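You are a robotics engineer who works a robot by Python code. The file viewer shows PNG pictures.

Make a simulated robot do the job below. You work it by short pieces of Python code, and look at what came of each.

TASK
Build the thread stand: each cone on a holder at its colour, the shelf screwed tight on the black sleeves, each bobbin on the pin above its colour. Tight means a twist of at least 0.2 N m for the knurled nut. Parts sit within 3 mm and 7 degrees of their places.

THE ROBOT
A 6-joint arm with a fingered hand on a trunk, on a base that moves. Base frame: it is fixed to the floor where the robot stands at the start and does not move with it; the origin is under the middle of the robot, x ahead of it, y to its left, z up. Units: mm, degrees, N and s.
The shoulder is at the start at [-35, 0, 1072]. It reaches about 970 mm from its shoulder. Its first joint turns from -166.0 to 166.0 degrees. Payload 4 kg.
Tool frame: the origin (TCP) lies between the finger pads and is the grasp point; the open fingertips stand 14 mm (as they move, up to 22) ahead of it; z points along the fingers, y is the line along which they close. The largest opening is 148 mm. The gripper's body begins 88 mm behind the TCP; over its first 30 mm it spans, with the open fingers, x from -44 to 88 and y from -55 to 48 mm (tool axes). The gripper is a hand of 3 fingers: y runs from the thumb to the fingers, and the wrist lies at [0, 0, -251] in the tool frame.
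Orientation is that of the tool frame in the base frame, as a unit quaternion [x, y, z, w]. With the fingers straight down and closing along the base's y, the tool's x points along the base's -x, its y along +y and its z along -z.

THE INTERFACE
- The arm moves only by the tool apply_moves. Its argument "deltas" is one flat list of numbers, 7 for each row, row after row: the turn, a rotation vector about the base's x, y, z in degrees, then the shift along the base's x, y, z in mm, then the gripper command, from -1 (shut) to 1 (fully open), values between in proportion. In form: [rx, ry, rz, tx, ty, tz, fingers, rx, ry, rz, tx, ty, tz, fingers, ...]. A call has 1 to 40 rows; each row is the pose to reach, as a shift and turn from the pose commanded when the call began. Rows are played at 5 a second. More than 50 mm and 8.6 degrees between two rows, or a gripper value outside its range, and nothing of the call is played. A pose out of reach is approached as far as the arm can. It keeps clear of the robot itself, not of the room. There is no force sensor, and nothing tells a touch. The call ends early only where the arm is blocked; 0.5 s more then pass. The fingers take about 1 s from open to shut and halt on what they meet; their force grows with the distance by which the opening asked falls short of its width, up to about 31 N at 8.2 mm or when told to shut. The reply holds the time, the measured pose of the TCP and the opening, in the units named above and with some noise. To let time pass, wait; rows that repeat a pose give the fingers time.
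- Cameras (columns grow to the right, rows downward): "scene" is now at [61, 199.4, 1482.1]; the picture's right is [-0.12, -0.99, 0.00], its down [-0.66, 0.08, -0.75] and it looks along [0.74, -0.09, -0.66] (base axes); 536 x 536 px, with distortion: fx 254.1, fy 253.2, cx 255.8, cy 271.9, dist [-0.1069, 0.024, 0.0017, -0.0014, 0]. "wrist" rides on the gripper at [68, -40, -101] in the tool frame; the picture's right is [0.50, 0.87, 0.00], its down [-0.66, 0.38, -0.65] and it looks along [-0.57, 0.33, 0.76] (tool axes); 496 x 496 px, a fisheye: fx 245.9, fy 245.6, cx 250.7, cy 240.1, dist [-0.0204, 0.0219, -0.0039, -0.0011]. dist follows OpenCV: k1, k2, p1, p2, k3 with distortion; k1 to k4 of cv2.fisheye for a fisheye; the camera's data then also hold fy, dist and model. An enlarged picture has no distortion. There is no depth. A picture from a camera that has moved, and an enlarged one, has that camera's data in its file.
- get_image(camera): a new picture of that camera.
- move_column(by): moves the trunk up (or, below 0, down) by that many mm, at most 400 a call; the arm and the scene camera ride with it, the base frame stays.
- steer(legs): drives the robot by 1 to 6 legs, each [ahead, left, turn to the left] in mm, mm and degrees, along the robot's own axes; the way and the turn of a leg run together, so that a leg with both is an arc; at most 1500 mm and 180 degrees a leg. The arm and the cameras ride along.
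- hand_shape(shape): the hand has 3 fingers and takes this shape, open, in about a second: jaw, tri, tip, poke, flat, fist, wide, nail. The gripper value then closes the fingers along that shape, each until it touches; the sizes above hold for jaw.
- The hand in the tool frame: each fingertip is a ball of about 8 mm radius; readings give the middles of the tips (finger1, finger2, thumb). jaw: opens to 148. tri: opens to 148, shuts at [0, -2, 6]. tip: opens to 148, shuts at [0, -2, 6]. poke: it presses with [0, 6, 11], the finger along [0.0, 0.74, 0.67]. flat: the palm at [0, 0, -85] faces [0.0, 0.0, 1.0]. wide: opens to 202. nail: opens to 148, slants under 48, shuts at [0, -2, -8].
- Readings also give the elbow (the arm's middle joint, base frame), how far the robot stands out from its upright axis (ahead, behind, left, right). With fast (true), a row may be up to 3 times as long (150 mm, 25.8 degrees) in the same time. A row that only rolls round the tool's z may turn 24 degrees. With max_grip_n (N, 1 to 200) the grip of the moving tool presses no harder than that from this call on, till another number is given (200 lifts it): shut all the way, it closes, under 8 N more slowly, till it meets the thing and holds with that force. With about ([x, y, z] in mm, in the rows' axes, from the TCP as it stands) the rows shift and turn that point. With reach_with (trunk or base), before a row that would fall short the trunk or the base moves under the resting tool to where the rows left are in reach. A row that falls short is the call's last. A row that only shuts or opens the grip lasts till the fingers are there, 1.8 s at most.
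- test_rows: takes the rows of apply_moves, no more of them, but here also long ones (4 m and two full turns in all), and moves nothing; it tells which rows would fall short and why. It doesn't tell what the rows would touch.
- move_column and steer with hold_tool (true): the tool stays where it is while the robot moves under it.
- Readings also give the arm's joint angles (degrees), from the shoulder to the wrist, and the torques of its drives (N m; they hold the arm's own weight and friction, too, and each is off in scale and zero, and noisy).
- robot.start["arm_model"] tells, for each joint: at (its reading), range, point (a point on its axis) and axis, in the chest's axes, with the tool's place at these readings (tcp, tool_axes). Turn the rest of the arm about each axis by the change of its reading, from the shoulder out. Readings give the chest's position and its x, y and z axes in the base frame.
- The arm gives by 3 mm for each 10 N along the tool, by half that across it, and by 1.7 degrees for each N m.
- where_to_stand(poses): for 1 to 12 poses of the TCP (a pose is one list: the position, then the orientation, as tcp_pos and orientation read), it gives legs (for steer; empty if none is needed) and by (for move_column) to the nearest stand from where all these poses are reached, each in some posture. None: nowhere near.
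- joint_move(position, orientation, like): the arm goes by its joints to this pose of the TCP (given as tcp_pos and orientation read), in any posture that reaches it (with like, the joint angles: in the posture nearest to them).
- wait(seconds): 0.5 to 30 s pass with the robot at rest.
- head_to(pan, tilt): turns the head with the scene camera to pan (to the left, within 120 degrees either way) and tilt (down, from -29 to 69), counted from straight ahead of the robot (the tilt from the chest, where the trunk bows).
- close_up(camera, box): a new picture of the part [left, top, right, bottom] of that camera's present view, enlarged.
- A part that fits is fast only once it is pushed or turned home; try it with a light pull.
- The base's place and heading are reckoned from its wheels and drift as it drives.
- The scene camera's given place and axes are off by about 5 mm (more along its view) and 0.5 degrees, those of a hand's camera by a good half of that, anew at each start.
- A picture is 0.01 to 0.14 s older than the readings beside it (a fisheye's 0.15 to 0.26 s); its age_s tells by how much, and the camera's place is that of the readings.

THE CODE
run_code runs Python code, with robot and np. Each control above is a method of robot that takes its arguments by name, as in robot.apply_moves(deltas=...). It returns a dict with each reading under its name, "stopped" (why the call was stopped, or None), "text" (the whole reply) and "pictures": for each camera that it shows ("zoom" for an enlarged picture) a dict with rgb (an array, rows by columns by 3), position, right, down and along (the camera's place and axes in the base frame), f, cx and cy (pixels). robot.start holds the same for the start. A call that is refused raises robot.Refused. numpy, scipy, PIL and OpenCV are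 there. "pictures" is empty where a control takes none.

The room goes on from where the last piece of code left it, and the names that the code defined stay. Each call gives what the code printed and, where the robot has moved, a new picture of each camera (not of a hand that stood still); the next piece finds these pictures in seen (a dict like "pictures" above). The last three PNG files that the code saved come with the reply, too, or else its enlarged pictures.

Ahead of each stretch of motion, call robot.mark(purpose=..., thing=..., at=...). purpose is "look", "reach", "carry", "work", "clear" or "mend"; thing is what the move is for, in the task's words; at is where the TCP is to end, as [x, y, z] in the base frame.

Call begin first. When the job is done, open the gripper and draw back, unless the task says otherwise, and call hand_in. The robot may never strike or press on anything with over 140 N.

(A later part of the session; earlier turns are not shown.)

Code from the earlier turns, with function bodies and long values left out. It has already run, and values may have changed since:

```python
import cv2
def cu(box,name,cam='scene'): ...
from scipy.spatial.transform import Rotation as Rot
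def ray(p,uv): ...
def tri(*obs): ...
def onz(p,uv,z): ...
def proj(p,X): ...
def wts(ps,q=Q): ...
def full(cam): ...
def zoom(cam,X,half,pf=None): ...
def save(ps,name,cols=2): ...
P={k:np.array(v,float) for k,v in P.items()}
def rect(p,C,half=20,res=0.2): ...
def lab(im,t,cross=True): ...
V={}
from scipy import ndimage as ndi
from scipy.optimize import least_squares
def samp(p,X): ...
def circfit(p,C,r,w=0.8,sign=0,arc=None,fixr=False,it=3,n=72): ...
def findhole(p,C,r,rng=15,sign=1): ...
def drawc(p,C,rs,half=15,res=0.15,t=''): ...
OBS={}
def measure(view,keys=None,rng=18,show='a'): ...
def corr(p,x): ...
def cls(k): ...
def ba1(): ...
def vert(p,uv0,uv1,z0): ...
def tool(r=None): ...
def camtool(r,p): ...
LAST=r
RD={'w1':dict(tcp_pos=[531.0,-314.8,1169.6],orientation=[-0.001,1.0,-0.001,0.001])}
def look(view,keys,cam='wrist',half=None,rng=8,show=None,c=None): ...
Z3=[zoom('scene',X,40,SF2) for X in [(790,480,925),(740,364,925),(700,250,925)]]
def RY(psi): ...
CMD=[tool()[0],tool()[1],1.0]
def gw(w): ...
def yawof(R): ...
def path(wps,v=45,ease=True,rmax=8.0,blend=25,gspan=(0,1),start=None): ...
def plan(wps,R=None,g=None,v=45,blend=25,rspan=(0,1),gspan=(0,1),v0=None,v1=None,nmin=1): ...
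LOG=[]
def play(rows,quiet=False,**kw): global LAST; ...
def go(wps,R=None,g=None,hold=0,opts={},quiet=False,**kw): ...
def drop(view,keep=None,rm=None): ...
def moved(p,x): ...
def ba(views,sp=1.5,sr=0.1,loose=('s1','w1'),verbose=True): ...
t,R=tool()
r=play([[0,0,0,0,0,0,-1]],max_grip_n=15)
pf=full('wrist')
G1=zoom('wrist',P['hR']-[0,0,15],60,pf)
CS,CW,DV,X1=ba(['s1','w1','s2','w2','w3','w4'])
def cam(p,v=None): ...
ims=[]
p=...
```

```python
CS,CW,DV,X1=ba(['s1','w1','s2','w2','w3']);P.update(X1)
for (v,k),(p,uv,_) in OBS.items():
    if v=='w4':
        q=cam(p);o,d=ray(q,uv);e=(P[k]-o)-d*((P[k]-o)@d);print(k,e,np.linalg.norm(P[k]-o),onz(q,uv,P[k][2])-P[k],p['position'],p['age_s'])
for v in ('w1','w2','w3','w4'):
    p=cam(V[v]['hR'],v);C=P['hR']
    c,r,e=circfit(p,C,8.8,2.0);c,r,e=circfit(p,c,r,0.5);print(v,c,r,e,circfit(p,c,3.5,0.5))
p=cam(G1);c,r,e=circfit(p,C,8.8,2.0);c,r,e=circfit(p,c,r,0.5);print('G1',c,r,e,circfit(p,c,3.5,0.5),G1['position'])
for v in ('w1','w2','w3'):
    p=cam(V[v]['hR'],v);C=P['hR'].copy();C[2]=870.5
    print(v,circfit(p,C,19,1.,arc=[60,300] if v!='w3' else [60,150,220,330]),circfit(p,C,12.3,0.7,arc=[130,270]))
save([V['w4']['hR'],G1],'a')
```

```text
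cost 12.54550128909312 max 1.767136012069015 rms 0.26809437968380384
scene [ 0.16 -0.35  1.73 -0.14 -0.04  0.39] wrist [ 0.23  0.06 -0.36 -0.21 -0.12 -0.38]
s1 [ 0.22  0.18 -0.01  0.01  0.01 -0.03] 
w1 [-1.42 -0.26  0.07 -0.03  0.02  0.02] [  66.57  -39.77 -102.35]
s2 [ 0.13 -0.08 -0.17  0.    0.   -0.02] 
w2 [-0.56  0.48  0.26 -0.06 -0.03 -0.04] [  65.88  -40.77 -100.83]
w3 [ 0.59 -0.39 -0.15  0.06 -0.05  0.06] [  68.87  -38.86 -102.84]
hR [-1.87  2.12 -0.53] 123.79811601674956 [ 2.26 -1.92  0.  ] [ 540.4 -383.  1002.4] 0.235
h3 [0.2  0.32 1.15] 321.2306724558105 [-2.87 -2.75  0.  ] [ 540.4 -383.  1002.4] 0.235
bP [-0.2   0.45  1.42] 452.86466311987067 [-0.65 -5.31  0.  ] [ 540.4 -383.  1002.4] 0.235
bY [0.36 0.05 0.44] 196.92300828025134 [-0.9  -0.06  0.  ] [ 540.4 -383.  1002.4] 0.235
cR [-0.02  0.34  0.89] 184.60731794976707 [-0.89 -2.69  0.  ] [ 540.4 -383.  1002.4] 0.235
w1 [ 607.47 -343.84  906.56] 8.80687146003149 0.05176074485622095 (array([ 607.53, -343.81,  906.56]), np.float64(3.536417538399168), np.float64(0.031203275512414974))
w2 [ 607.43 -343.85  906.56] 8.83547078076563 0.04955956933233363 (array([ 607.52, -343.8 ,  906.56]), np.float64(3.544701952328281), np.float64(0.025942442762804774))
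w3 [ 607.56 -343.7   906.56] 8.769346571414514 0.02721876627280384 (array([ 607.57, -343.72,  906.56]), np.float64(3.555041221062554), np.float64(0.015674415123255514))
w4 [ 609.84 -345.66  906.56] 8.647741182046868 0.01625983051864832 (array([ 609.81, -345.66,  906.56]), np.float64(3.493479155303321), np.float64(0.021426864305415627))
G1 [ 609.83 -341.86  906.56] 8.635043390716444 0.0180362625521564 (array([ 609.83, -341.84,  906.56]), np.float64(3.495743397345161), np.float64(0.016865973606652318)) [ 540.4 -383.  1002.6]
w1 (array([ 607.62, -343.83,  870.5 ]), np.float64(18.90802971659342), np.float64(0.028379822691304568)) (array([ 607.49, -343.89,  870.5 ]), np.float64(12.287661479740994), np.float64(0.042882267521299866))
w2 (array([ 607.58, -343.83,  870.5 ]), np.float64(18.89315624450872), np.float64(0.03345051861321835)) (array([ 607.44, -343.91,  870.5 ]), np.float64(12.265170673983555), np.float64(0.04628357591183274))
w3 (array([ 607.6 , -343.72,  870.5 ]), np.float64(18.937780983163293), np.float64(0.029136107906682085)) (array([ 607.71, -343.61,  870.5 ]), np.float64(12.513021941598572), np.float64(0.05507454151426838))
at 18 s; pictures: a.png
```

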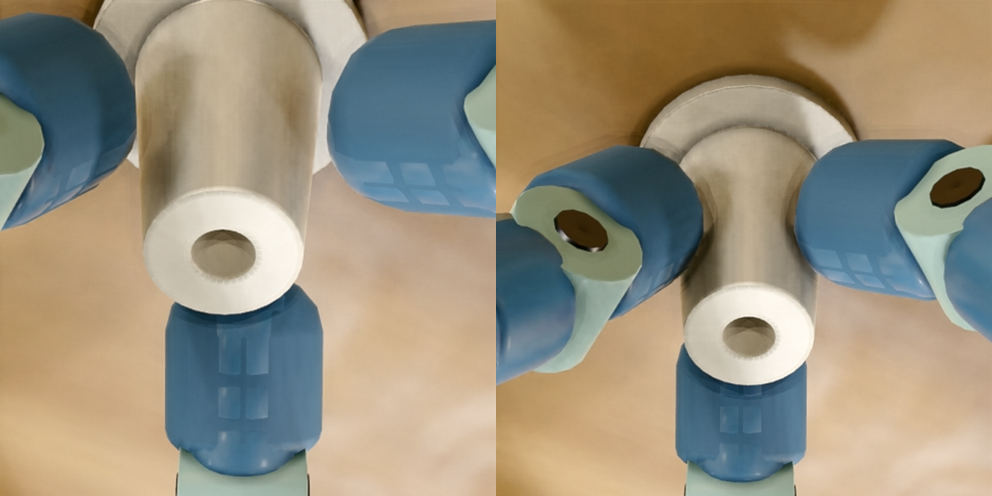

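```python
for r,c,R in LOG: print(r['time'],r['width'],r['fingertips'],[round(float(np.hypot(*f[:2])),1) for f in r['fingertips']])
save([RD['w3']['full'],RD['w4']['full'],full('wrist')],'a',3)
```

```text
15.2 48.7 [[25.7, 14.6, 4.6], [-25.9, 14.4, 4.9], [-0.5, -31.8, 6.2]] [29.6, 29.6, 31.8]
16.4 36.1 [[22.1, 13.1, 5.8], [-22.2, 13.3, 6.3], [0.1, -25.8, 6.3]] [25.7, 25.9, 25.8]
17.7 16.2 [[15.3, 9.5, 5.7], [-13.8, 8.7, 4.8], [0.0, -14.1, 6.1]] [18.0, 16.3, 14.1]
at 18 s; pictures: a.png
```

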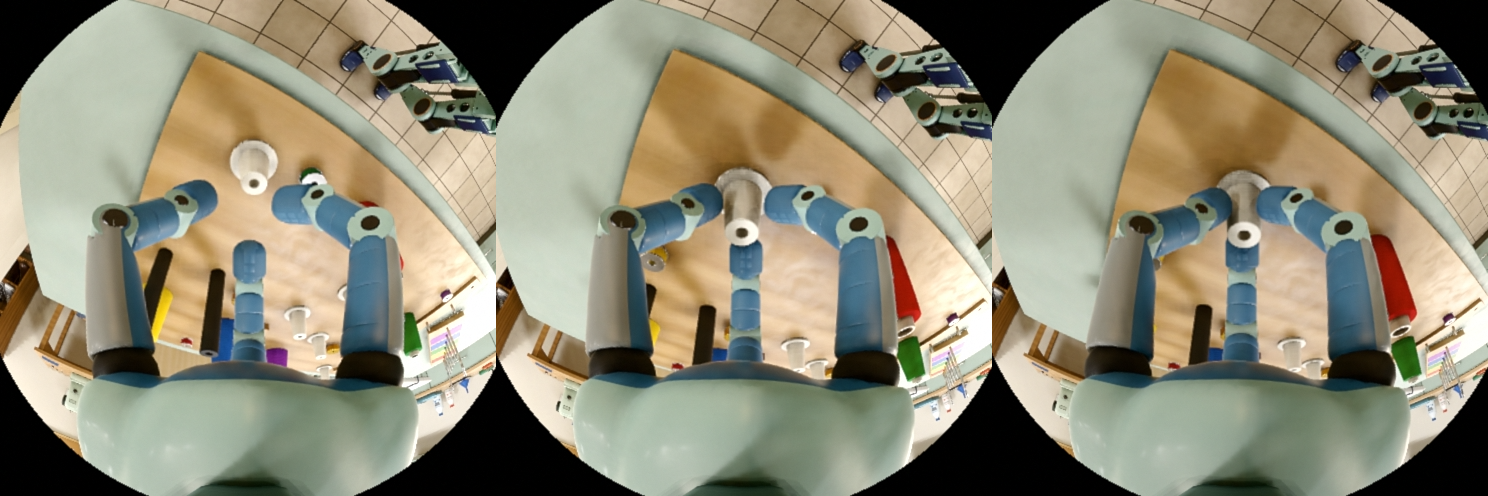

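```python
drop('w4',keep=[])
PSI=-52
robot.mark(purpose="carry",thing="holder",at=[716,306,915])
c=CMD[0].copy()
r=go([[c[0],c[1],1040],[690,120,1065],[715,306,1065],[715,306,1040]],RY(PSI),blend=[70,80,25],rspan=(0.1,0.85))
def settle(s=0.5):
    global LAST
    LAST=robot.wait(seconds=s);return LAST
settle()
pf=full('wrist');RD['w5']=dict(LAST,full=pf);print(LAST['tcp_pos'],LAST['fingertips'],*camtool(LAST,pf))
t,R=tool()
H5=zoom('wrist',t+[0,0,-15],60,pf)
save([H5,zoom('wrist',(716,306,900),60,pf),zoom('wrist',(739,364,900),60,pf),zoom('wrist',(693,249,900),60,pf)],'a')
```

```text
t 22.3 rows 21 tcp [ 715.6  306.6 1039.6] err [ 0.6  0.6 -0.4] rot err [-0.26 -0.   -0.05] w 15.2 J [-31.4, 29.8, 0.0, 92.4, -2.8, 54.5, -4.8] tq [0.42, -19.43, -0.03, -6.69, 0.11, -0.07, 0.03]
[715.7, 306.3, 1039.9] [[15.1, 7.6, 6.1], [-13.8, 7.6, 4.8], [-0.2, -12.4, 5.9]] [  66.97  -39.98 -100.64] [-0.57  0.33  0.76] [0.5  0.86 0.  ]
at 23 s; pictures: scene, wrist, a.png
```

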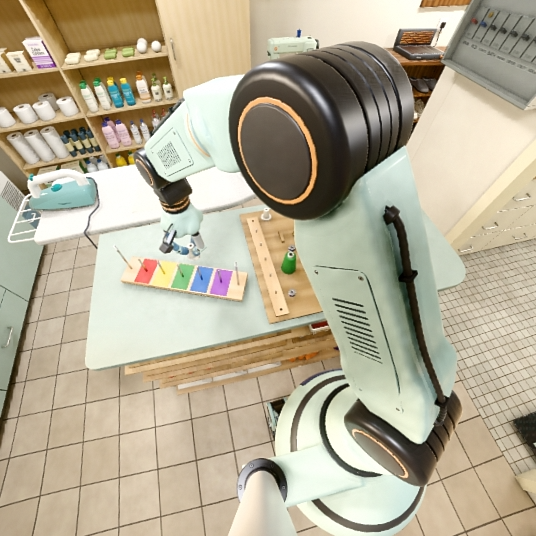

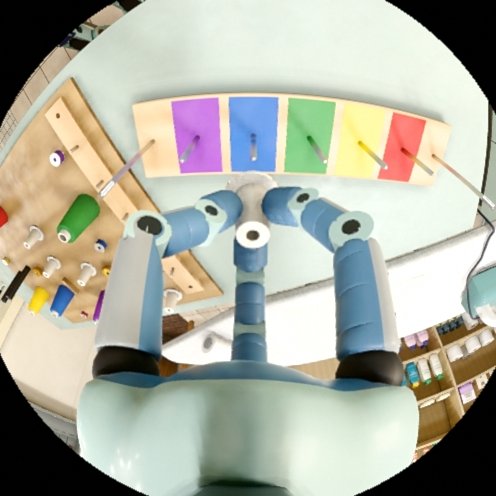

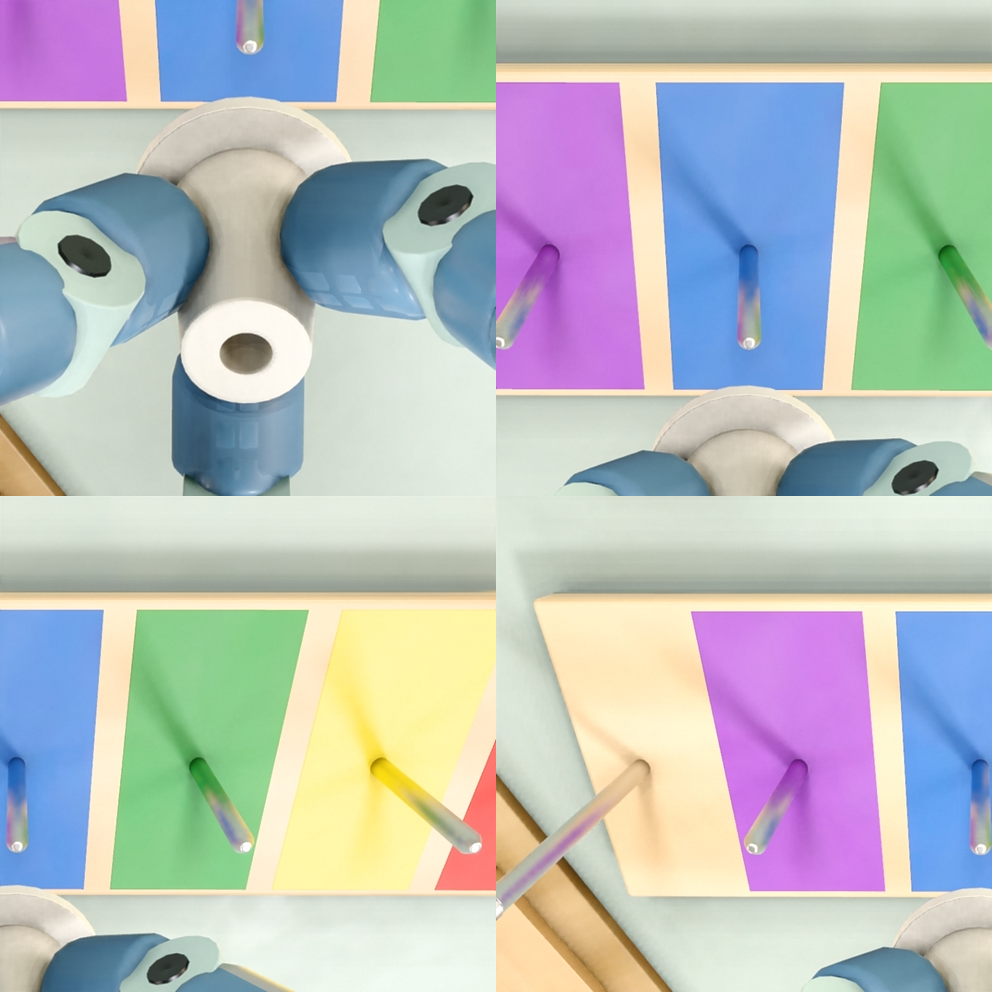

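```python
ST=dict(c=np.array([739.,364.,878.]),th=68.3,pitch=62.,w=50.,l=84.)
def stpt(S,u,v=0,h=0):
    a=np.radians(S['th']);eu=np.array([np.cos(a),np.sin(a),0]);ev=np.array([-np.sin(a),np.cos(a),0])
    return S['c']+np.multiply.outer(u,eu)+np.multiply.outer(v,ev)+np.multiply.outer(h,[0,0,1.])
def inimg(p,X,m=4):
    uv=proj(p,X.reshape(-1,3)).reshape(X.shape[:-1]+(2,));n=p['rgb'].shape[0]
    return (uv.min(-1)>m)&(uv.max(-1)<n-m)&((X-p['position'])@p['along']>10)
def patchcol(I,i):
    r,g,b=I[...,0],I[...,1],I[...,2]
    return {-2:(b>g+40)&(r>g+30),-1:(b>r+60)&(b>g+25)&(b>150),0:(g>r+30)&(g>b+25),1:(r>b+70)&(g>b+70)&(abs(r-g)<30),2:(r>g+80)&(r>b+80)}[i]
def wood(I):
    r,g,b=I[...,0],I[...,1],I[...,2]
    return (r>=g-2)&(g>b+8)&(r>150)&(r-b<105)&(r-g<55)
def edgepts(p,S,w=2.5):
    out=[];s=np.linspace(-w,w,41)
    for i in range(-2,3):
        for ax,sg in ((0,1),(0,-1),(1,1),(1,-1)):
            if ax==0:
                tt=np.linspace(-S['l']/2+3,S['l']/2-3,24);U=i*S['pitch']+sg*(S['w']/2+s)[None,:]+0*tt[:,None];Vv=tt[:,None]+0*U
            else:
                tt=np.linspace(-S['w']/2+3,S['w']/2-3,14);Vv=sg*(S['l']/2+s)[None,:]+0*tt[:,None];U=i*S['pitch']+tt[:,None]+0*Vv
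            X=stpt(S,U,Vv,0*U);ok=inimg(p,X).all(1)
            if not ok.any(): continue
            I=samp(p,X);g=np.linalg.norm(ndi.gaussian_filter1d(I,2,axis=1,order=1,mode='nearest'),axis=2)
            ok&=patchcol(I[:,0],i)&wood(I[:,-1])
            for j in np.where(ok)[0]:
                k=g[j].argmax()
                if k<2 or k>38: continue
                a,b,c=g[j,k-1:k+2];o=0.5*(a-c)/(a-2*b+c-1e-9);E=X[j,k]+o*(X[j,1]-X[j,0])
                d=E-p['position'];out.append(np.concatenate([d/np.linalg.norm(d),[i,ax,sg]]))
    return np.array(out).reshape(-1,6)
def stres(S,o,E):
    X=o+E[:,:3]*((S['c'][2]-o[2])/E[:,2])[:,None]-S['c'];a=np.radians(S['th'])
    u=X[:,0]*np.cos(a)+X[:,1]*np.sin(a);v=-X[:,0]*np.sin(a)+X[:,1]*np.cos(a)
    return np.where(E[:,4]==0,u-E[:,3]*S['pitch']-E[:,5]*S['w']/2,v-E[:,5]*S['l']/2)
def fitstand(ps,S,free=('x','y','z','th'),ws=(3,2,1.2),tilt=False,verbose=True):
    S=dict(S)
    for w in ws:
        E=np.vstack([edgepts(p,S,w) for p in ps]);o=ps[0]['position']
        def mk(x):
            T=dict(S);T['c']=S['c'].copy()
            for n,v in zip(free,x):
                if n in 'xyz': T['c']['xyz'.index(n)]+=v
                else: T[n]=S[n]+v
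            return T
        def f(x):
            F=E
            if tilt:
                F=E.copy();F[:,:3]=Rot.from_rotvec(np.radians([x[-2],x[-1],0])).apply(E[:,:3])
            return stres(mk(x),o,F)
        r=least_squares(f,np.zeros(len(free)+2*tilt),loss='cauchy',f_scale=0.1)
        if tilt and w==ws[-1]: print('tilt',r.x[-2:]);S=mk(r.x)
        elif not tilt: S=mk(r.x)
    if verbose: print('stand',S['c'],'th %.2f pitch %.2f w %.2f l %.2f'%(S['th'],S['pitch'],S['w'],S['l']),'n',len(E),'med %.3f'%np.median(np.abs(r.fun)))
    return S
def standviews(cam_='wrist',us=(-110,0,110),half=65,S=None):
    S=S or ST;pf=full(cam_);out=[]
    for u in us:
        X=stpt(S,u)
        if inimg(pf,X[None],20)[0]: out.append(zoom(cam_,X,half,pf))
    return out
SV5=standviews(us=(-124,-62,0,70,130),half=55)
save([rect(cam(SV5[1]),stpt(ST,-62),60,0.25),rect(cam(Z3[1],'s2'),stpt(ST,-62),60,0.25)],'a')
Ss=fitstand([cam(p,'s2') for p in Z3],ST,('x','y','th','pitch','w','l'),ws=(4,3,2))
Sw=fitstand([cam(p) for p in SV5],Ss,('x','y','th','pitch','w','l'))
Sw2=fitstand([cam(p) for p in SV5],Sw,('x','y','th','pitch','w','l'),ws=(1.2,),tilt=True)
print(cam(SV5[0])['position'],cam(Z3[0],'s2')['position'])
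```

```text
stand [739.33 363.3  878.  ] th 68.26 pitch 61.80 w 51.85 l 89.65 n 663 med 0.077
stand [738.82 363.62 878.  ] th 68.37 pitch 61.61 w 51.68 l 89.47 n 744 med 0.049
tilt [ 0.04 -0.1 ]
stand [739.35 363.87 878.  ] th 68.35 pitch 61.68 w 51.74 l 89.56 n 744 med 0.044
[ 642.81  335.09 1140.71] [ 297.58  222.32 1553.05]
at 23 s; pictures: a.png
```

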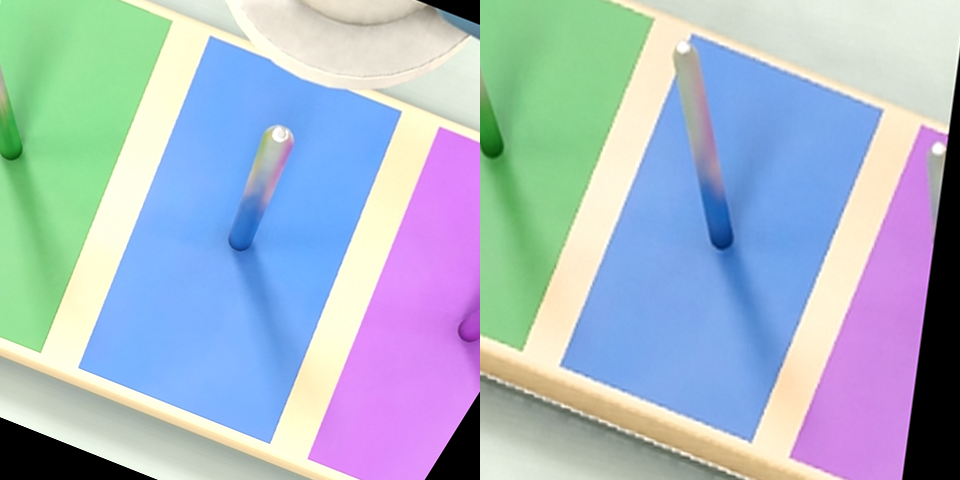

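```python
ST.update(Sw,pitch=62.,w=52.,l=90.)
Ss=fitstand([cam(p,'s2') for p in Z3],ST);Sw=fitstand([cam(p) for p in SV5],ST);ST.update(Sw)
for p,uv,i in [(SV5[1],None,-1),(SV5[0],None,-2),(SV5[2],None,0),(SV5[3],None,1)]:
    pass
ims=[]
for p,i in [(SV5[0],-2),(SV5[1],-1),(SV5[2],0),(SV5[3],1)]:
    ims.append(drawc(cam(p),stpt(ST,62*i,0,68),[1.5,3],8,0.06));ims.append(drawc(cam(p),stpt(ST,62*i,0,0),[3],8,0.06))
save(ims,'a',4)
# body of revolution fit
def frame(tilt):
    return Rot.from_rotvec(np.radians([tilt[0],tilt[1],0])).as_matrix()
def revedges(p,C,tilt,circ,w):
    M=frame(tilt);out=[];s=np.linspace(-w,w,41)
    az=np.degrees(np.arctan2(*(p['position']-C)[1::-1]))
    for ci,(r,h,arcs,sign) in enumerate(circ):
        th=np.radians(az+np.concatenate([np.arange(a,b,3.) for a,b in np.reshape(arcs,(-1,2))]))
        D=np.stack([np.cos(th),np.sin(th),0*th],1)@M.T
        X=C+h*M[:,2]+D[:,None,:]*(r+s)[None,:,None];ok=inimg(p,X).all(1)
        I=samp(p,X);G=ndi.gaussian_filter1d(I,2,axis=1,order=1,mode='nearest')
        g=np.linalg.norm(G,axis=2) if sign==0 else sign*G.sum(2)
        for j in np.where(ok)[0]:
            k=g[j].argmax()
            if k<1 or k>39: continue
            a,b,c=g[j,k-1:k+2];o=0.5*(a-c)/(a-2*b+c-1e-9);E=X[j,k]+o*(X[j,1]-X[j,0])
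            d=E-p['position'];out.append(np.concatenate([d/np.linalg.norm(d),[r,h,ci]]))
    return np.array(out)
def revfit(p,C,circ,tilt=(0,0),ws=(1.5,0.8,0.5),freetilt=True,zs=3.,show=None):
    C=np.array(C,float);tilt=np.array(tilt,float);o=p['position'];z0=C[2]
    for w in ws:
        E=revedges(p,C,tilt,circ,w)
        def f(x):
            M=frame(x[3:5] if freetilt else tilt);oo=(o-x[:3])@M;d=E[:,:3]@M
            X=oo+d*((E[:,4]-oo[2])/d[:,2])[:,None]
            return np.concatenate([np.hypot(X[:,0],X[:,1])-E[:,3],[(x[2]-z0)/zs*0.1],x[3:5]*0.005])
        r=least_squares(f,np.concatenate([C,tilt]),loss='cauchy',f_scale=0.06);C=r.x[:3]
        if freetilt: tilt=r.x[3:5]
    res=r.fun[:len(E)]
    info=[(int((E[:,5]==i).sum()),round(float(np.median(res[E[:,5]==i])),3),round(float(np.median(np.abs(res[E[:,5]==i]))),3)) for i in range(len(circ)) if (E[:,5]==i).any()]
    im=p['rgb'].copy();M=frame(tilt)
    for (rr,h,arcs,_) in circ:
        th=np.radians(np.arange(0,360,5));X=C+h*M[:,2]+rr*np.stack([np.cos(th),np.sin(th),0*th],1)@M.T
        for u,v in proj(p,X):
            if 0<=u<im.shape[1]-1 and 0<=v<im.shape[0]-1: cv2.circle(im,(int(round(u)),int(round(v))),1,(255,0,0),-1)
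    return C,tilt,info,im
HOLD=[(3.55,0,[0,360],1),(8.77,0,[90,270],-1),(12.45,-36.06,[-40,40],0),(18.93,-36.06,[-50,50],0)]
q=cam(V['w3']['hR'],'w3');C,tl,info,im0=revfit(q,P['hR'],HOLD);print('w3',C,tl,info)
q=cam(G1);C,tl,info,im1=revfit(q,[610.9,-341.3,905],HOLD);print('G1',C,tl,info,C-q['position'])
q=cam(H5);C0_=onz(q,(246,353),q['position'][2]-97.6);C,tl,info,im2=revfit(q,C0_,HOLD);print('H5',C,tl,info,C-q['position'])
print('bottom',C-40*frame(tl)[:,2],'spindle',stpt(ST,-62,0,68))
save([im0,im1,im2],'b',3)
```

```text
stand [740.83 363.77 875.7 ] th 68.26 pitch 62.00 w 52.00 l 90.00 n 676 med 0.084
stand [739.42 363.8  876.35] th 68.37 pitch 62.00 w 52.00 l 90.00 n 744 med 0.048
w3 [ 607.61 -343.7   906.47] [ 0.13 -0.08] [(120, 0.005, 0.019), (60, -0.004, 0.014), (27, -0.022, 0.044), (4, 0.012, 0.035)]
G1 [ 610.96 -341.18  905.01] [ 0.07 -0.06] [(120, 0.001, 0.018), (60, -0.006, 0.016), (27, -0.06, 0.23), (34, 0.133, 0.144)] [ 70.84  41.72 -97.91]
H5 [ 718.89  304.91 1043.21] [-0.9  -1.53] [(120, 0.002, 0.009), (60, 0.001, 0.01), (27, 0.011, 0.078), (34, -0.014, 0.031)] [ 76.08 -30.17 -97.5 ]
bottom [ 719.96  304.28 1003.23] spindle [716.56 306.16 944.35]
at 23 s; pictures: a.png, b.png
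```

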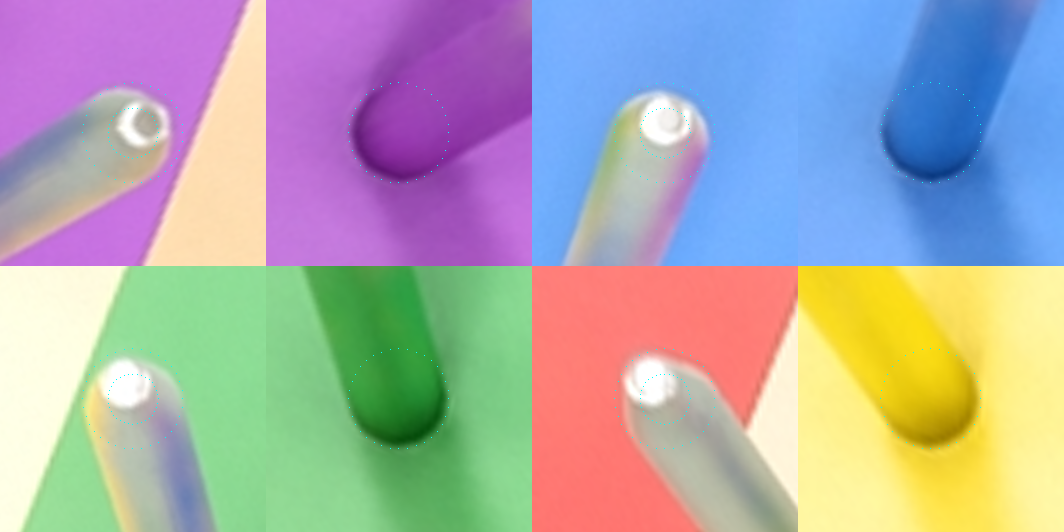

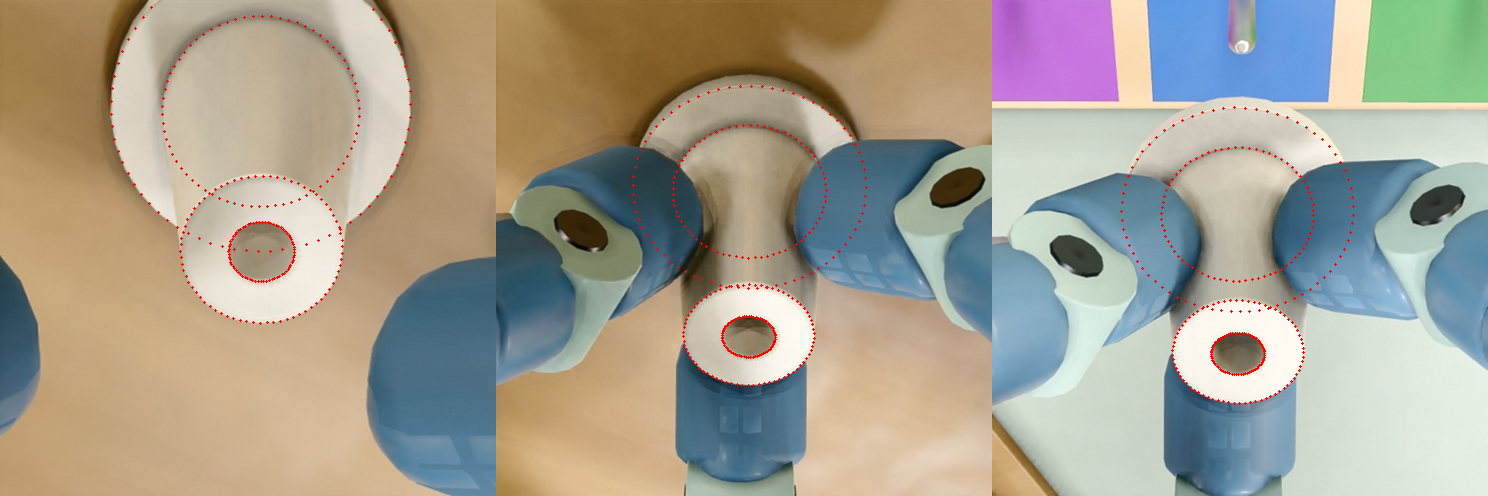

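```python
def align(C,tilt,Ct,dyaw=0):
    t,R=tool();Rc=Rot.from_euler('z',dyaw,degrees=True)*Rot.from_matrix(frame(tilt)).inv()
    d=np.array(Ct)+Rc.apply(t-C)-t
    return CMD[0]+d,Rc*CMD[1]
def intool(C):
    t,R=tool();return R.inv().apply(C-t)
def incam(q,C): return np.array([q['right'],q['down'],q['along']])@(C-q['position'])
def fromcam(q,c): return q['position']+np.array([q['right'],q['down'],q['along']]).T@c
HC=incam(cam(H5),C);HA=incam(cam(H5),cam(H5)['position']+frame(tl)[:,2])
def tiltof(a): return np.degrees([-np.arcsin(a[1]),np.arctan2(a[0],a[2])])
def inhand(circ,half=60,ws=(1.2,0.7,0.5),dz=-15,**kw):
    global HC,HA,HP
    pf=full('wrist');q=cam(pf);C=fromcam(q,HC);tl=tiltof(fromcam(q,HA)-q['position'])
    HP=zoom('wrist',C+[0,0,dz],half,pf);q=cam(HP)
    C,tl,info,im=revfit(q,C,circ,tl,ws=ws,**kw)
    HC=incam(q,C);HA=incam(q,q['position']+frame(tl)[:,2])
    print('held',C,'tilt',tl,info,'cam',HC);return C,tl,im
def locstand(u0=0,ws=(3,2,1.2),us=None):
    ps=standviews(us=us or [u for u in (-124,-62,0,62,124) if abs(u-u0)<130],half=60)
    S=fitstand([cam(p) for p in ps],ST,ws=ws);return S,ps
tgt=stpt(ST,-62,0,70+6+40)
pt,R=align(C,tl,tgt)
r=go([pt],R,v=25);settle()
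C,tl,im=inhand(HOLD);S,ps=locstand(-62)
print('tip',stpt(S,-62,0,70),'bottom',C-40*frame(tl)[:,2],*camtool(LAST,ps[0]))
save([im,zoom('scene',C-[0,0,40],25)],'a')
```

```text
t 24.1 rows 4 tcp [713.8 308.1 988. ] err [ 1.22  0.8  -1.25] rot err [-0.15  0.02  0.15] w 15.3 J [-30.8, 34.6, 0.0, 93.7, -0.7, 49.3, -6.6] tq [0.43, -20.22, -0.06, -6.24, 0.09, -0.06, 0.01]
held [718.51 308.01 992.47] tilt [0.08 0.07] [(120, -0.003, 0.011), (60, 0.006, 0.014), (27, -0.269, 0.269), (34, -0.01, 0.03)] cam [  1.04  -2.21 127.23]
stand [740.34 364.16 876.99] th 68.30 pitch 62.00 w 52.00 l 90.00 n 500 med 0.065
tip [717.42 306.55 946.99] bottom [718.46 308.07 952.47] [  67.48  -37.75 -101.63] [-0.57  0.33  0.76] [0.5  0.87 0.  ]
at 25 s; pictures: scene, wrist, a.png
```

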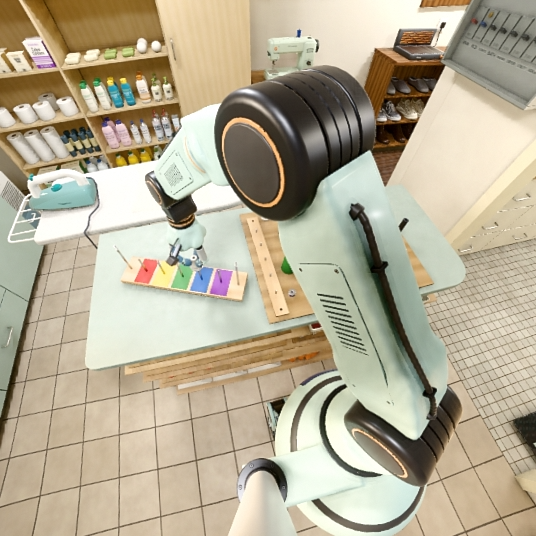

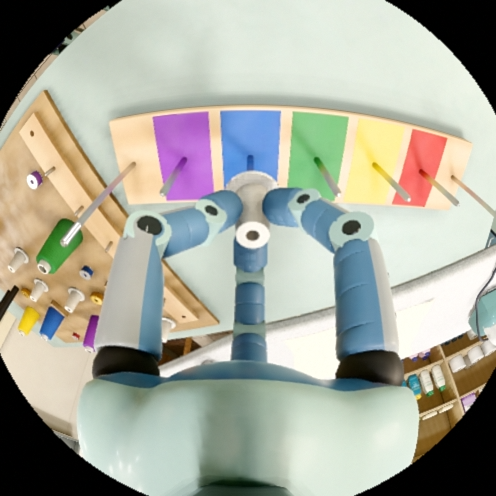

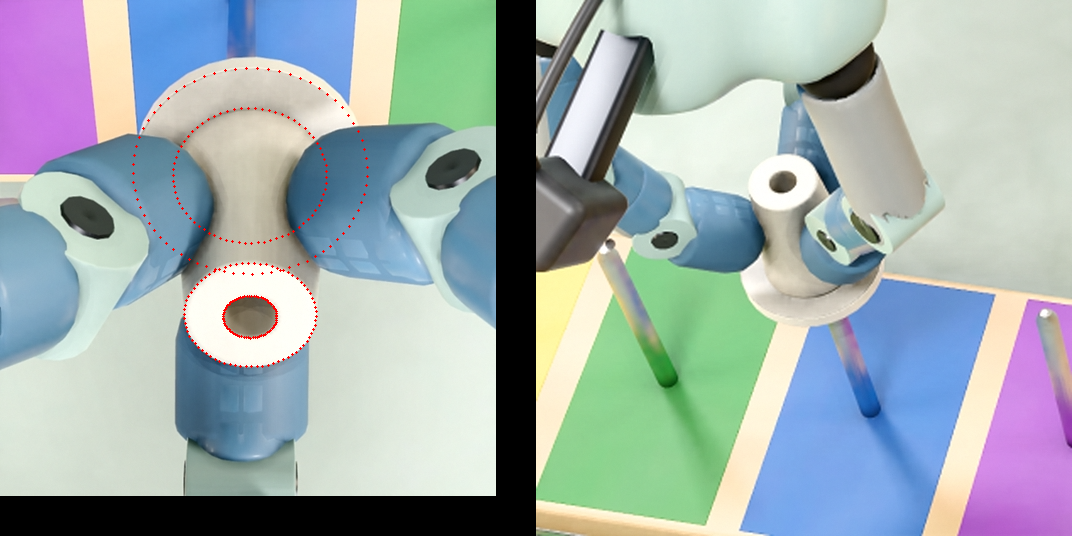

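```python
d=stpt(S,-62,0,70)-(C-40*frame(tl)[:,2]);d[2]=0
g=CMD[2]
r=play([[0,0,0,d[0],d[1],z,g] for z in (-1.5,-5,-10,-16,-24)]);settle()
C,tl,im=inhand(HOLD);S,ps=locstand(-62)
print('tip',stpt(S,-62,0,70),'bottom',C-40*frame(tl)[:,2],*camtool(LAST,ps[0]),LAST['fingertips'])
save([im,zoom('scene',C-[0,0,40],25)],'a')
```

```text
t 26.0 rows 5 tcp [713.9 305.8 965.1] err [ 2.36  0.02 -0.15] rot err [0.   0.07 0.15] w 15.6 J [-30.4, 36.3, 0.0, 95.0, -0.6, 46.1, -7.0] tq [1.04, -19.53, -0.07, -5.43, -0.36, 0.37, 0.08]
held [717.85 303.97 969.03] tilt [ 2.3  -0.44] [(120, -0.003, 0.012), (60, 0.004, 0.012), (27, 0.0, 0.084), (34, -0.017, 0.037)] cam [  0.77  -2.25 127.19]
stand [741.03 363.26 876.97] th 68.31 pitch 62.00 w 52.00 l 90.00 n 427 med 0.027
tip [718.11 305.65 946.97] bottom [718.15 305.57 929.07] [  66.32  -39.67 -101.24] [-0.56  0.33  0.76] [ 0.5   0.87 -0.  ] [[14.0, 9.3, 5.1], [-12.3, 8.1, 5.0], [0.2, -13.0, 5.8]]
at 26 s; pictures: scene, wrist, a.png
```

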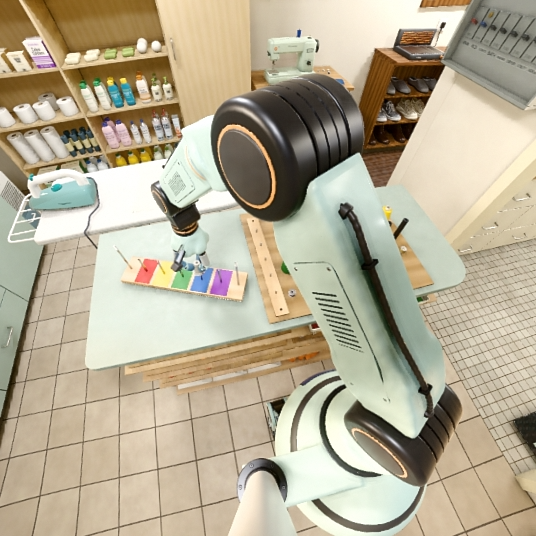

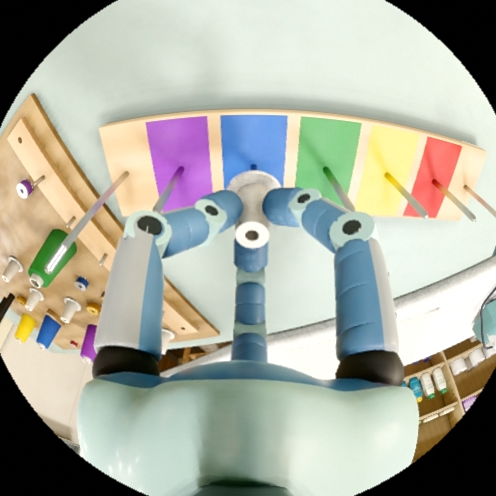

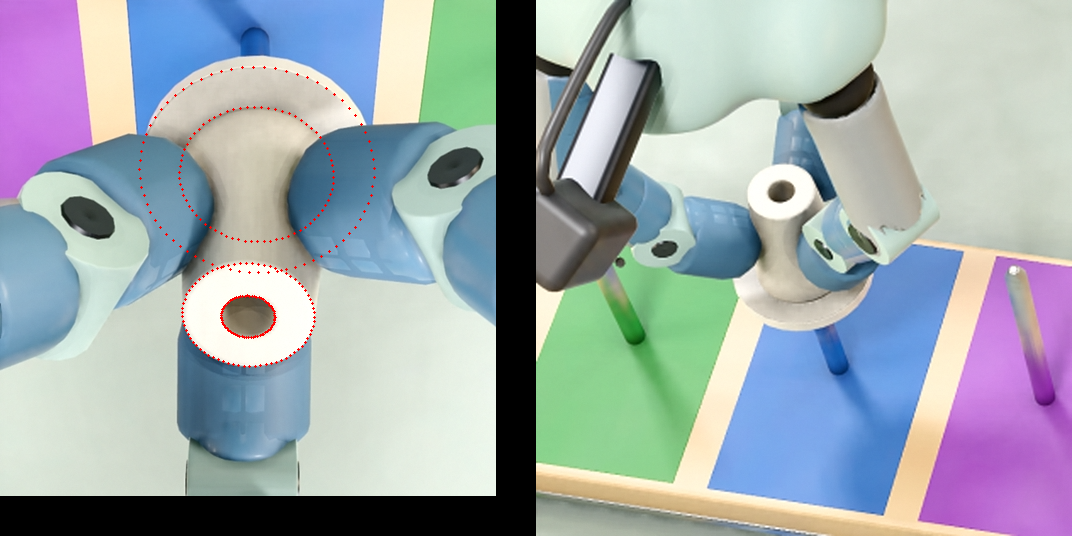

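```python
r=play([[0,0,0,0.2*f,1.2*f,z,g] for z,f in ((-3,0.7),(-12,1),(-24,1),(-36,1),(-46,1),(-51.5,1))]);settle()
C,tl,im=inhand(HOLD);S,ps=locstand(-62)
print('base',stpt(S,-62,0,0),'bottom',C-40*frame(tl)[:,2],*camtool(LAST,ps[0]),LAST['fingertips'])
save([im,zoom('scene',C-[0,0,20],25)],'a')
```

```text
t 28.2 rows 6 tcp [713.  306.1 912.8] err [ 1.26 -0.88 -0.95] rot err [-0.15  0.02  0.15] w 16.1 J [-30.4, 41.7, 0.0, 95.3, -0.9, 40.5, -6.8] tq [0.05, -20.91, -0.06, -5.39, 0.07, 0.01, 0.03]
held [716.71 306.03 917.12] tilt [0.4  0.22] [(117, 0.002, 0.019), (59, -0.013, 0.023), (27, -0.084, 0.084), (34, 0.028, 0.033)] cam [  1.01  -2.21 126.71]
stand [740.19 363.92 876.35] th 68.42 pitch 62.00 w 52.00 l 90.00 n 346 med 0.062
base [717.39 306.27 876.35] bottom [716.55 306.31 877.12] [  67.57  -38.68 -101.21] [-0.57  0.33  0.76] [0.5  0.87 0.  ] [[13.4, 7.6, 4.9], [-12.5, 7.9, 6.0], [0.1, -13.3, 4.9]]
at 29 s; pictures: scene, wrist, a.png
```

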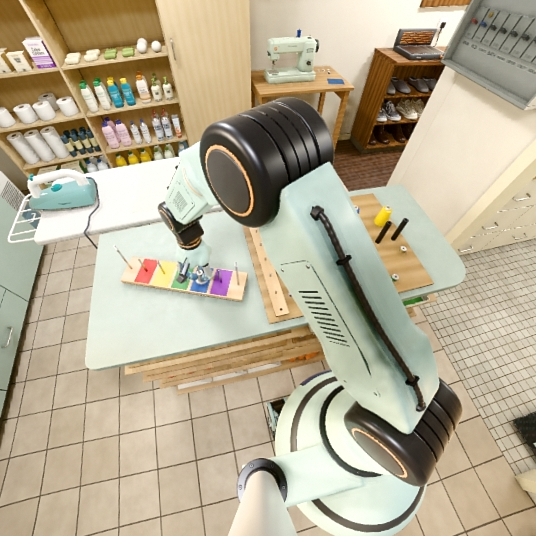

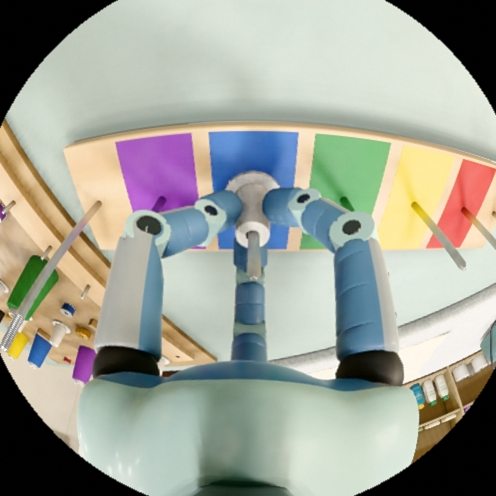

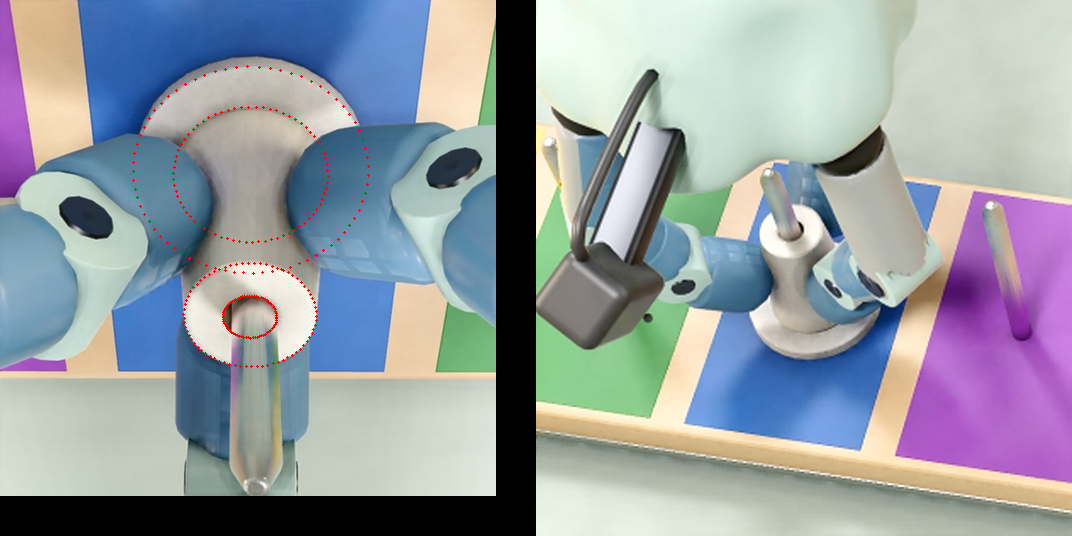

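```python
def cmdfor(X,psi,dz):
    return np.array(X)-[1.3,0,0]-Rot.from_euler('z',psi,degrees=True).apply([3.0,2.4,0])+[0,0,dz]
def grip(w,**kw): return play([[0,0,0,0,0,0,gw(w) if w>0 else -1]],**kw)
robot.mark(purpose="clear",thing="holder",at=[712,307,1035])
grip(44)
tg=cmdfor(P['h2'],PSI,-4)
robot.mark(purpose="reach",thing="holder",at=tg.tolist())
c=CMD[0].copy()
r=go([[c[0],c[1],1045],[tg[0],tg[1]+60,1045],[tg[0],tg[1],985],tg],RY(PSI),blend=[55,50,35],rspan=(0.15,0.6))
q=cam(full('wrist'));print('seen at',incam(q,P['h2']),'nominal',HC)
HC0=np.array([1.04,-2.21,127.23]);HA0=incam(q,q['position']+[0,0,1.])
HC=HC0.copy();HA=HA0.copy()
C,tl,im=inhand(HOLD,ws=(2.5,1.2,0.6));save([im],'a')
```

```text
t 29.8 rows 1 tcp [712.9 306.2 912.8] err [ 1.16 -0.78 -0.95] rot err [-0.15  0.02  0.15] w 44.2 J [-30.4, 41.7, 0.0, 95.3, -0.8, 40.5, -6.8] tq [0.21, -20.45, -0.19, -5.93, 0.09, 0.0, 0.07]
t 33.8 rows 18 tcp [ 686.7 -142.1  899.4] err [ 1.42  0.66 -3.16] rot err [0.05 0.1  0.15] w 44.1 J [21.7, 35.3, 0.0, 112.0, 3.1, 29.1, -62.4] tq [1.07, -18.61, -0.18, -4.7, 0.06, -0.06, 0.05]
seen at [  0.06  -1.95 125.19] nominal [  1.01  -2.21 126.71]
held [ 693.19 -143.33  902.56] tilt [0.19 3.74] [(119, -0.028, 0.268), (59, 0.027, 0.344), (27, -0.021, 0.057), (34, 0.013, 0.084)] cam [  1.42  -2.65 129.88]
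at 34 s; pictures: scene, wrist, a.png
```

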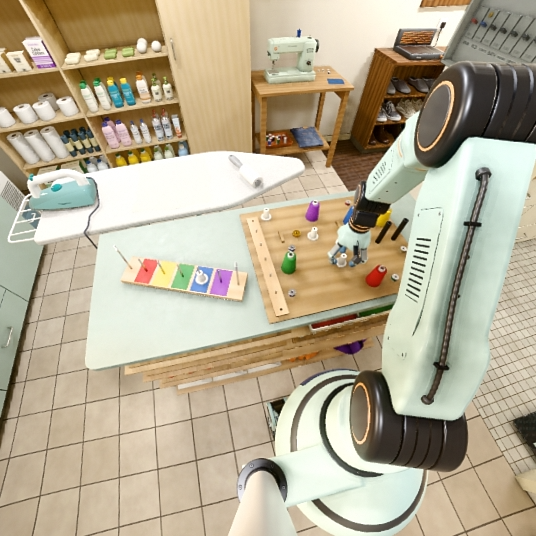

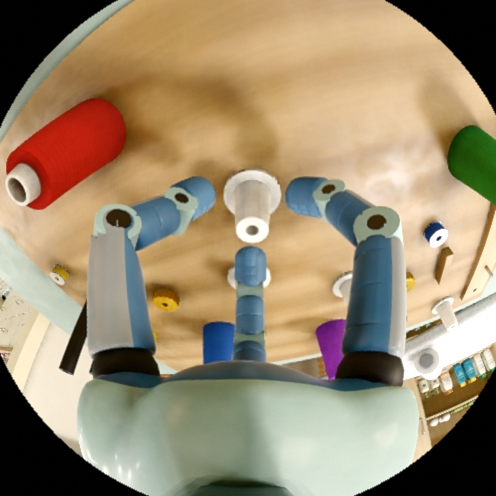

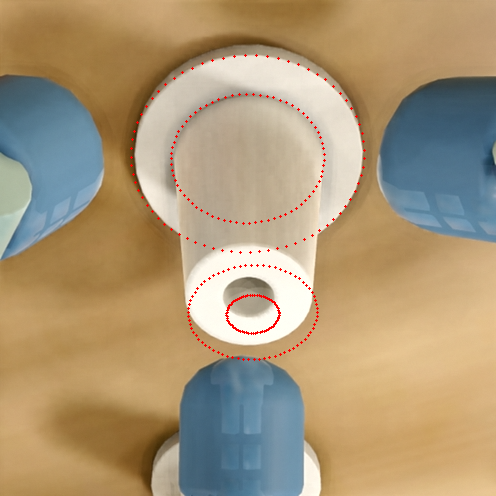

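```python
settle()
def findheld(rh,half=60,dz=-15,rng=7,sign=1):
    global HC
    pf=full('wrist');q=cam(pf);C=fromcam(q,HC)
    q=cam(zoom('wrist',C,45,pf));C2,sc=findhole(q,C,rh,rng,sign);HC=incam(q,C2)
HC=HC0.copy();HA=HA0.copy();findheld(3.55)
C,tl,im=inhand(HOLD,ws=(1.5,1.0,0.6));save([im],'a')
q=cam(HP);print('offset from nominal',C-fromcam(q,HC0),LAST['tcp_pos'])
```

```text
held [ 692.3  -144.7   905.48] tilt [-0.1  -0.14] [(120, -0.002, 0.011), (60, -0.003, 0.011), (27, -0.026, 0.038), (34, 0.016, 0.023)] cam [ -0.16  -1.01 127.83]
offset from nominal [ 0.77 -1.59  0.34] [686.6, -142.0, 899.7]
at 34 s; pictures: scene, wrist, a.png
```

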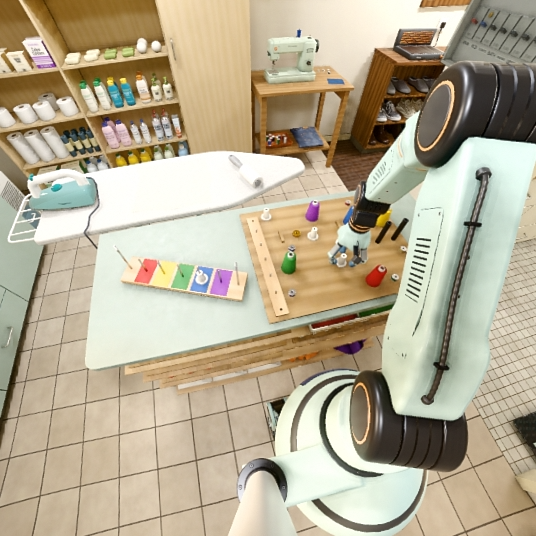

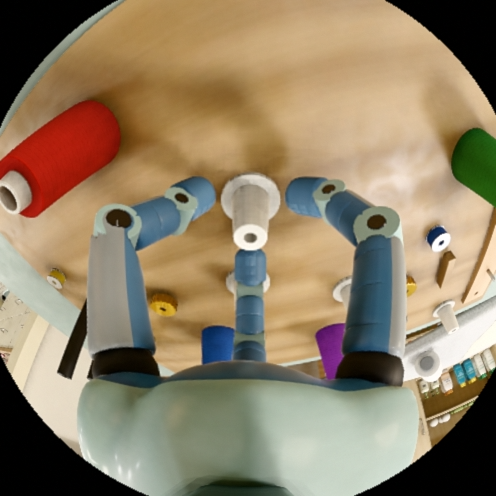

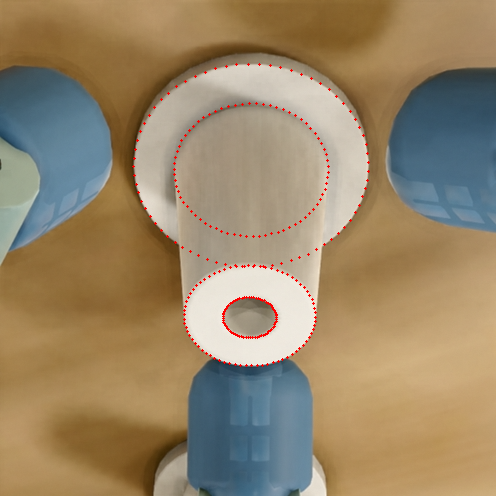

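```python
ST.update(c=np.array([740.0,363.8,876.4]),th=68.35)
def carry(X,psi,dz,zt=1060,rspan=(0.1,0.85),via=None):
    tg=cmdfor(X,psi,dz);c=CMD[0].copy()
    w=[[c[0],c[1],zt]]+([list(via)] if via is not None else [])+[[tg[0],tg[1],zt],tg]
    r=go(w,RY(psi),blend=[60]+([60] if via is not None else [])+[min(50,(zt-tg[2])*0.5)],rspan=rspan);settle()
def lookplace(circ,u,Lp,rh,ztip=70,name='a',**kw):
    global C,tl,S
    findheld(rh);C,tl,im=inhand(circ,ws=(1.5,1.0,0.6),**kw);S,ps=locstand(u)
    B=C-Lp*frame(tl)[:,2];print('bottom-tip',B-stpt(S,u,0,ztip),'top-tip',C-stpt(S,u,0,ztip))
    save([im,zoom('scene',C-[0,0,Lp*0.7],28)],name)
grip(0,max_grip_n=15)
robot.mark(purpose="carry",thing="holder",at=cmdfor(stpt(ST,0,0,40),PSI,-4).tolist())
carry(stpt(ST,0,0,70+10+40),PSI,-4)
lookplace(HOLD,0,40,3.55)
```

```text
t 35.8 rows 1 tcp [ 686.5 -142.   899.7] err [ 1.22  0.76 -2.86] rot err [0.   0.   0.15] w 16.3 J [21.7, 35.3, 0.0, 112.0, 3.1, 29.0, -62.4] tq [1.14, -17.91, -0.15, -4.88, 0.01, -0.05, 0.07]
t 40.0 rows 19 tcp [736.1 365.4 989.3] err [ 1.14  0.71 -3.1 ] rot err [-0.   -0.    0.15] w 16.2 J [-35.1, 40.6, 0.0, 82.1, -2.8, 54.1, -1.3] tq [0.23, -21.84, -0.37, -6.66, 0.1, -0.09, 0.02]
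held [739.13 364.69 995.22] tilt [-0.05  1.36] [(120, -0.007, 0.01), (60, 0.007, 0.015), (27, -0.247, 0.247), (34, -0.005, 0.017)] cam [  1.44  -1.66 126.79]
stand [739.61 363.88 878.08] th 68.26 pitch 62.00 w 52.00 l 90.00 n 581 med 0.031
bottom-tip [-1.44  0.77  7.15] top-tip [-0.49  0.81 47.14]
at 40 s; pictures: scene, wrist, a.png
```

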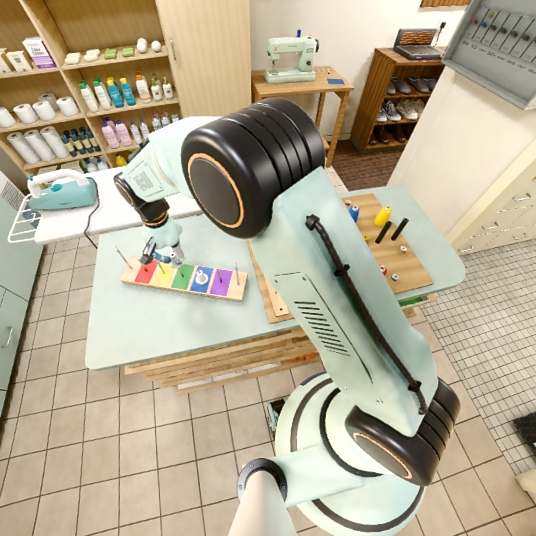

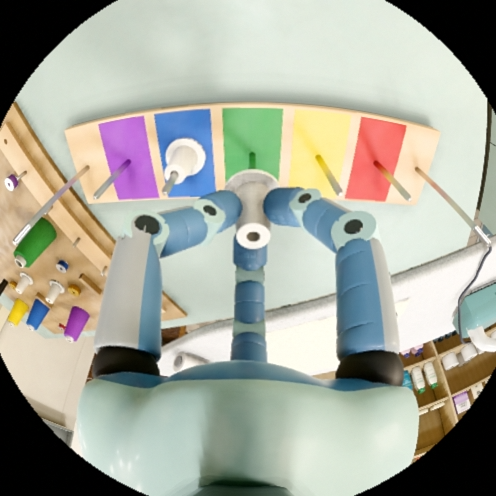

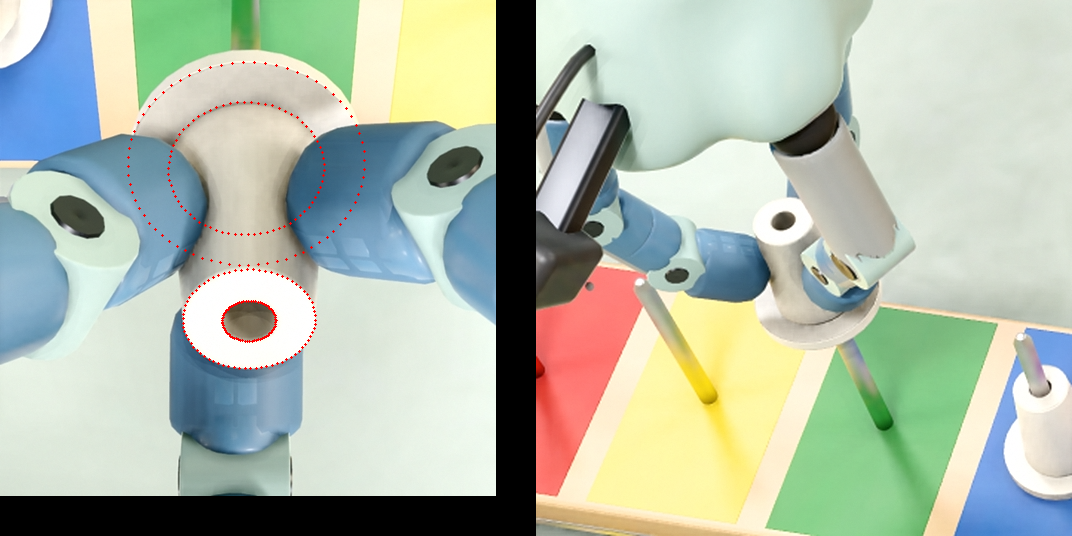

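```python
def insert(C,tl,Ct,first=(1.5,5,10,16),v=14,dyaw=0,stop=0.0,**kw):
    pt,R=align(C,tl,Ct,dyaw);d=pt-CMD[0];rv=(R*CMD[1].inv()).as_rotvec(degrees=True);D=-d[2]-stop
    zs=[z for z in first if z<D-1]
    rem=D-zs[-1]
    if rem>9:
        n=int(np.ceil((rem-3)/v));zs+=list(zs[-1]+(rem-3)*np.arange(1,n+1)/n)
    zs.append(D)
    r=play([[*rv,d[0],d[1],-z,CMD[2]] for z in zs],**kw);settle();return r
insert(C,tl,stpt(S,0,0,40.3))
lookplace(HOLD,0,40,3.55,ztip=0)
```

```text
t 42.8 rows 10 tcp [737.8 364.5 914.3] err [ 2.22  0.61 -1.19] rot err [0.21 0.08 0.2 ] w 16.6 J [-34.8, 46.6, 0.0, 84.5, -4.1, 44.3, -0.4] tq [1.68, -22.43, -0.23, -6.83, -0.55, -0.64, 0.07]
held [740.56 364.82 920.51] tilt [-0.1  -0.24] [(118, 0.003, 0.041), (59, -0.009, 0.021), (27, -0.425, 0.425), (34, 0.022, 0.036)] cam [  1.6   -2.26 125.46]
stand [740.3  364.78 877.23] th 68.29 pitch 62.00 w 52.00 l 90.00 n 399 med 0.036
bottom-tip [ 0.42 -0.03  3.28] top-tip [ 0.25  0.04 43.28]
at 43 s; pictures: scene, wrist, a.png
```

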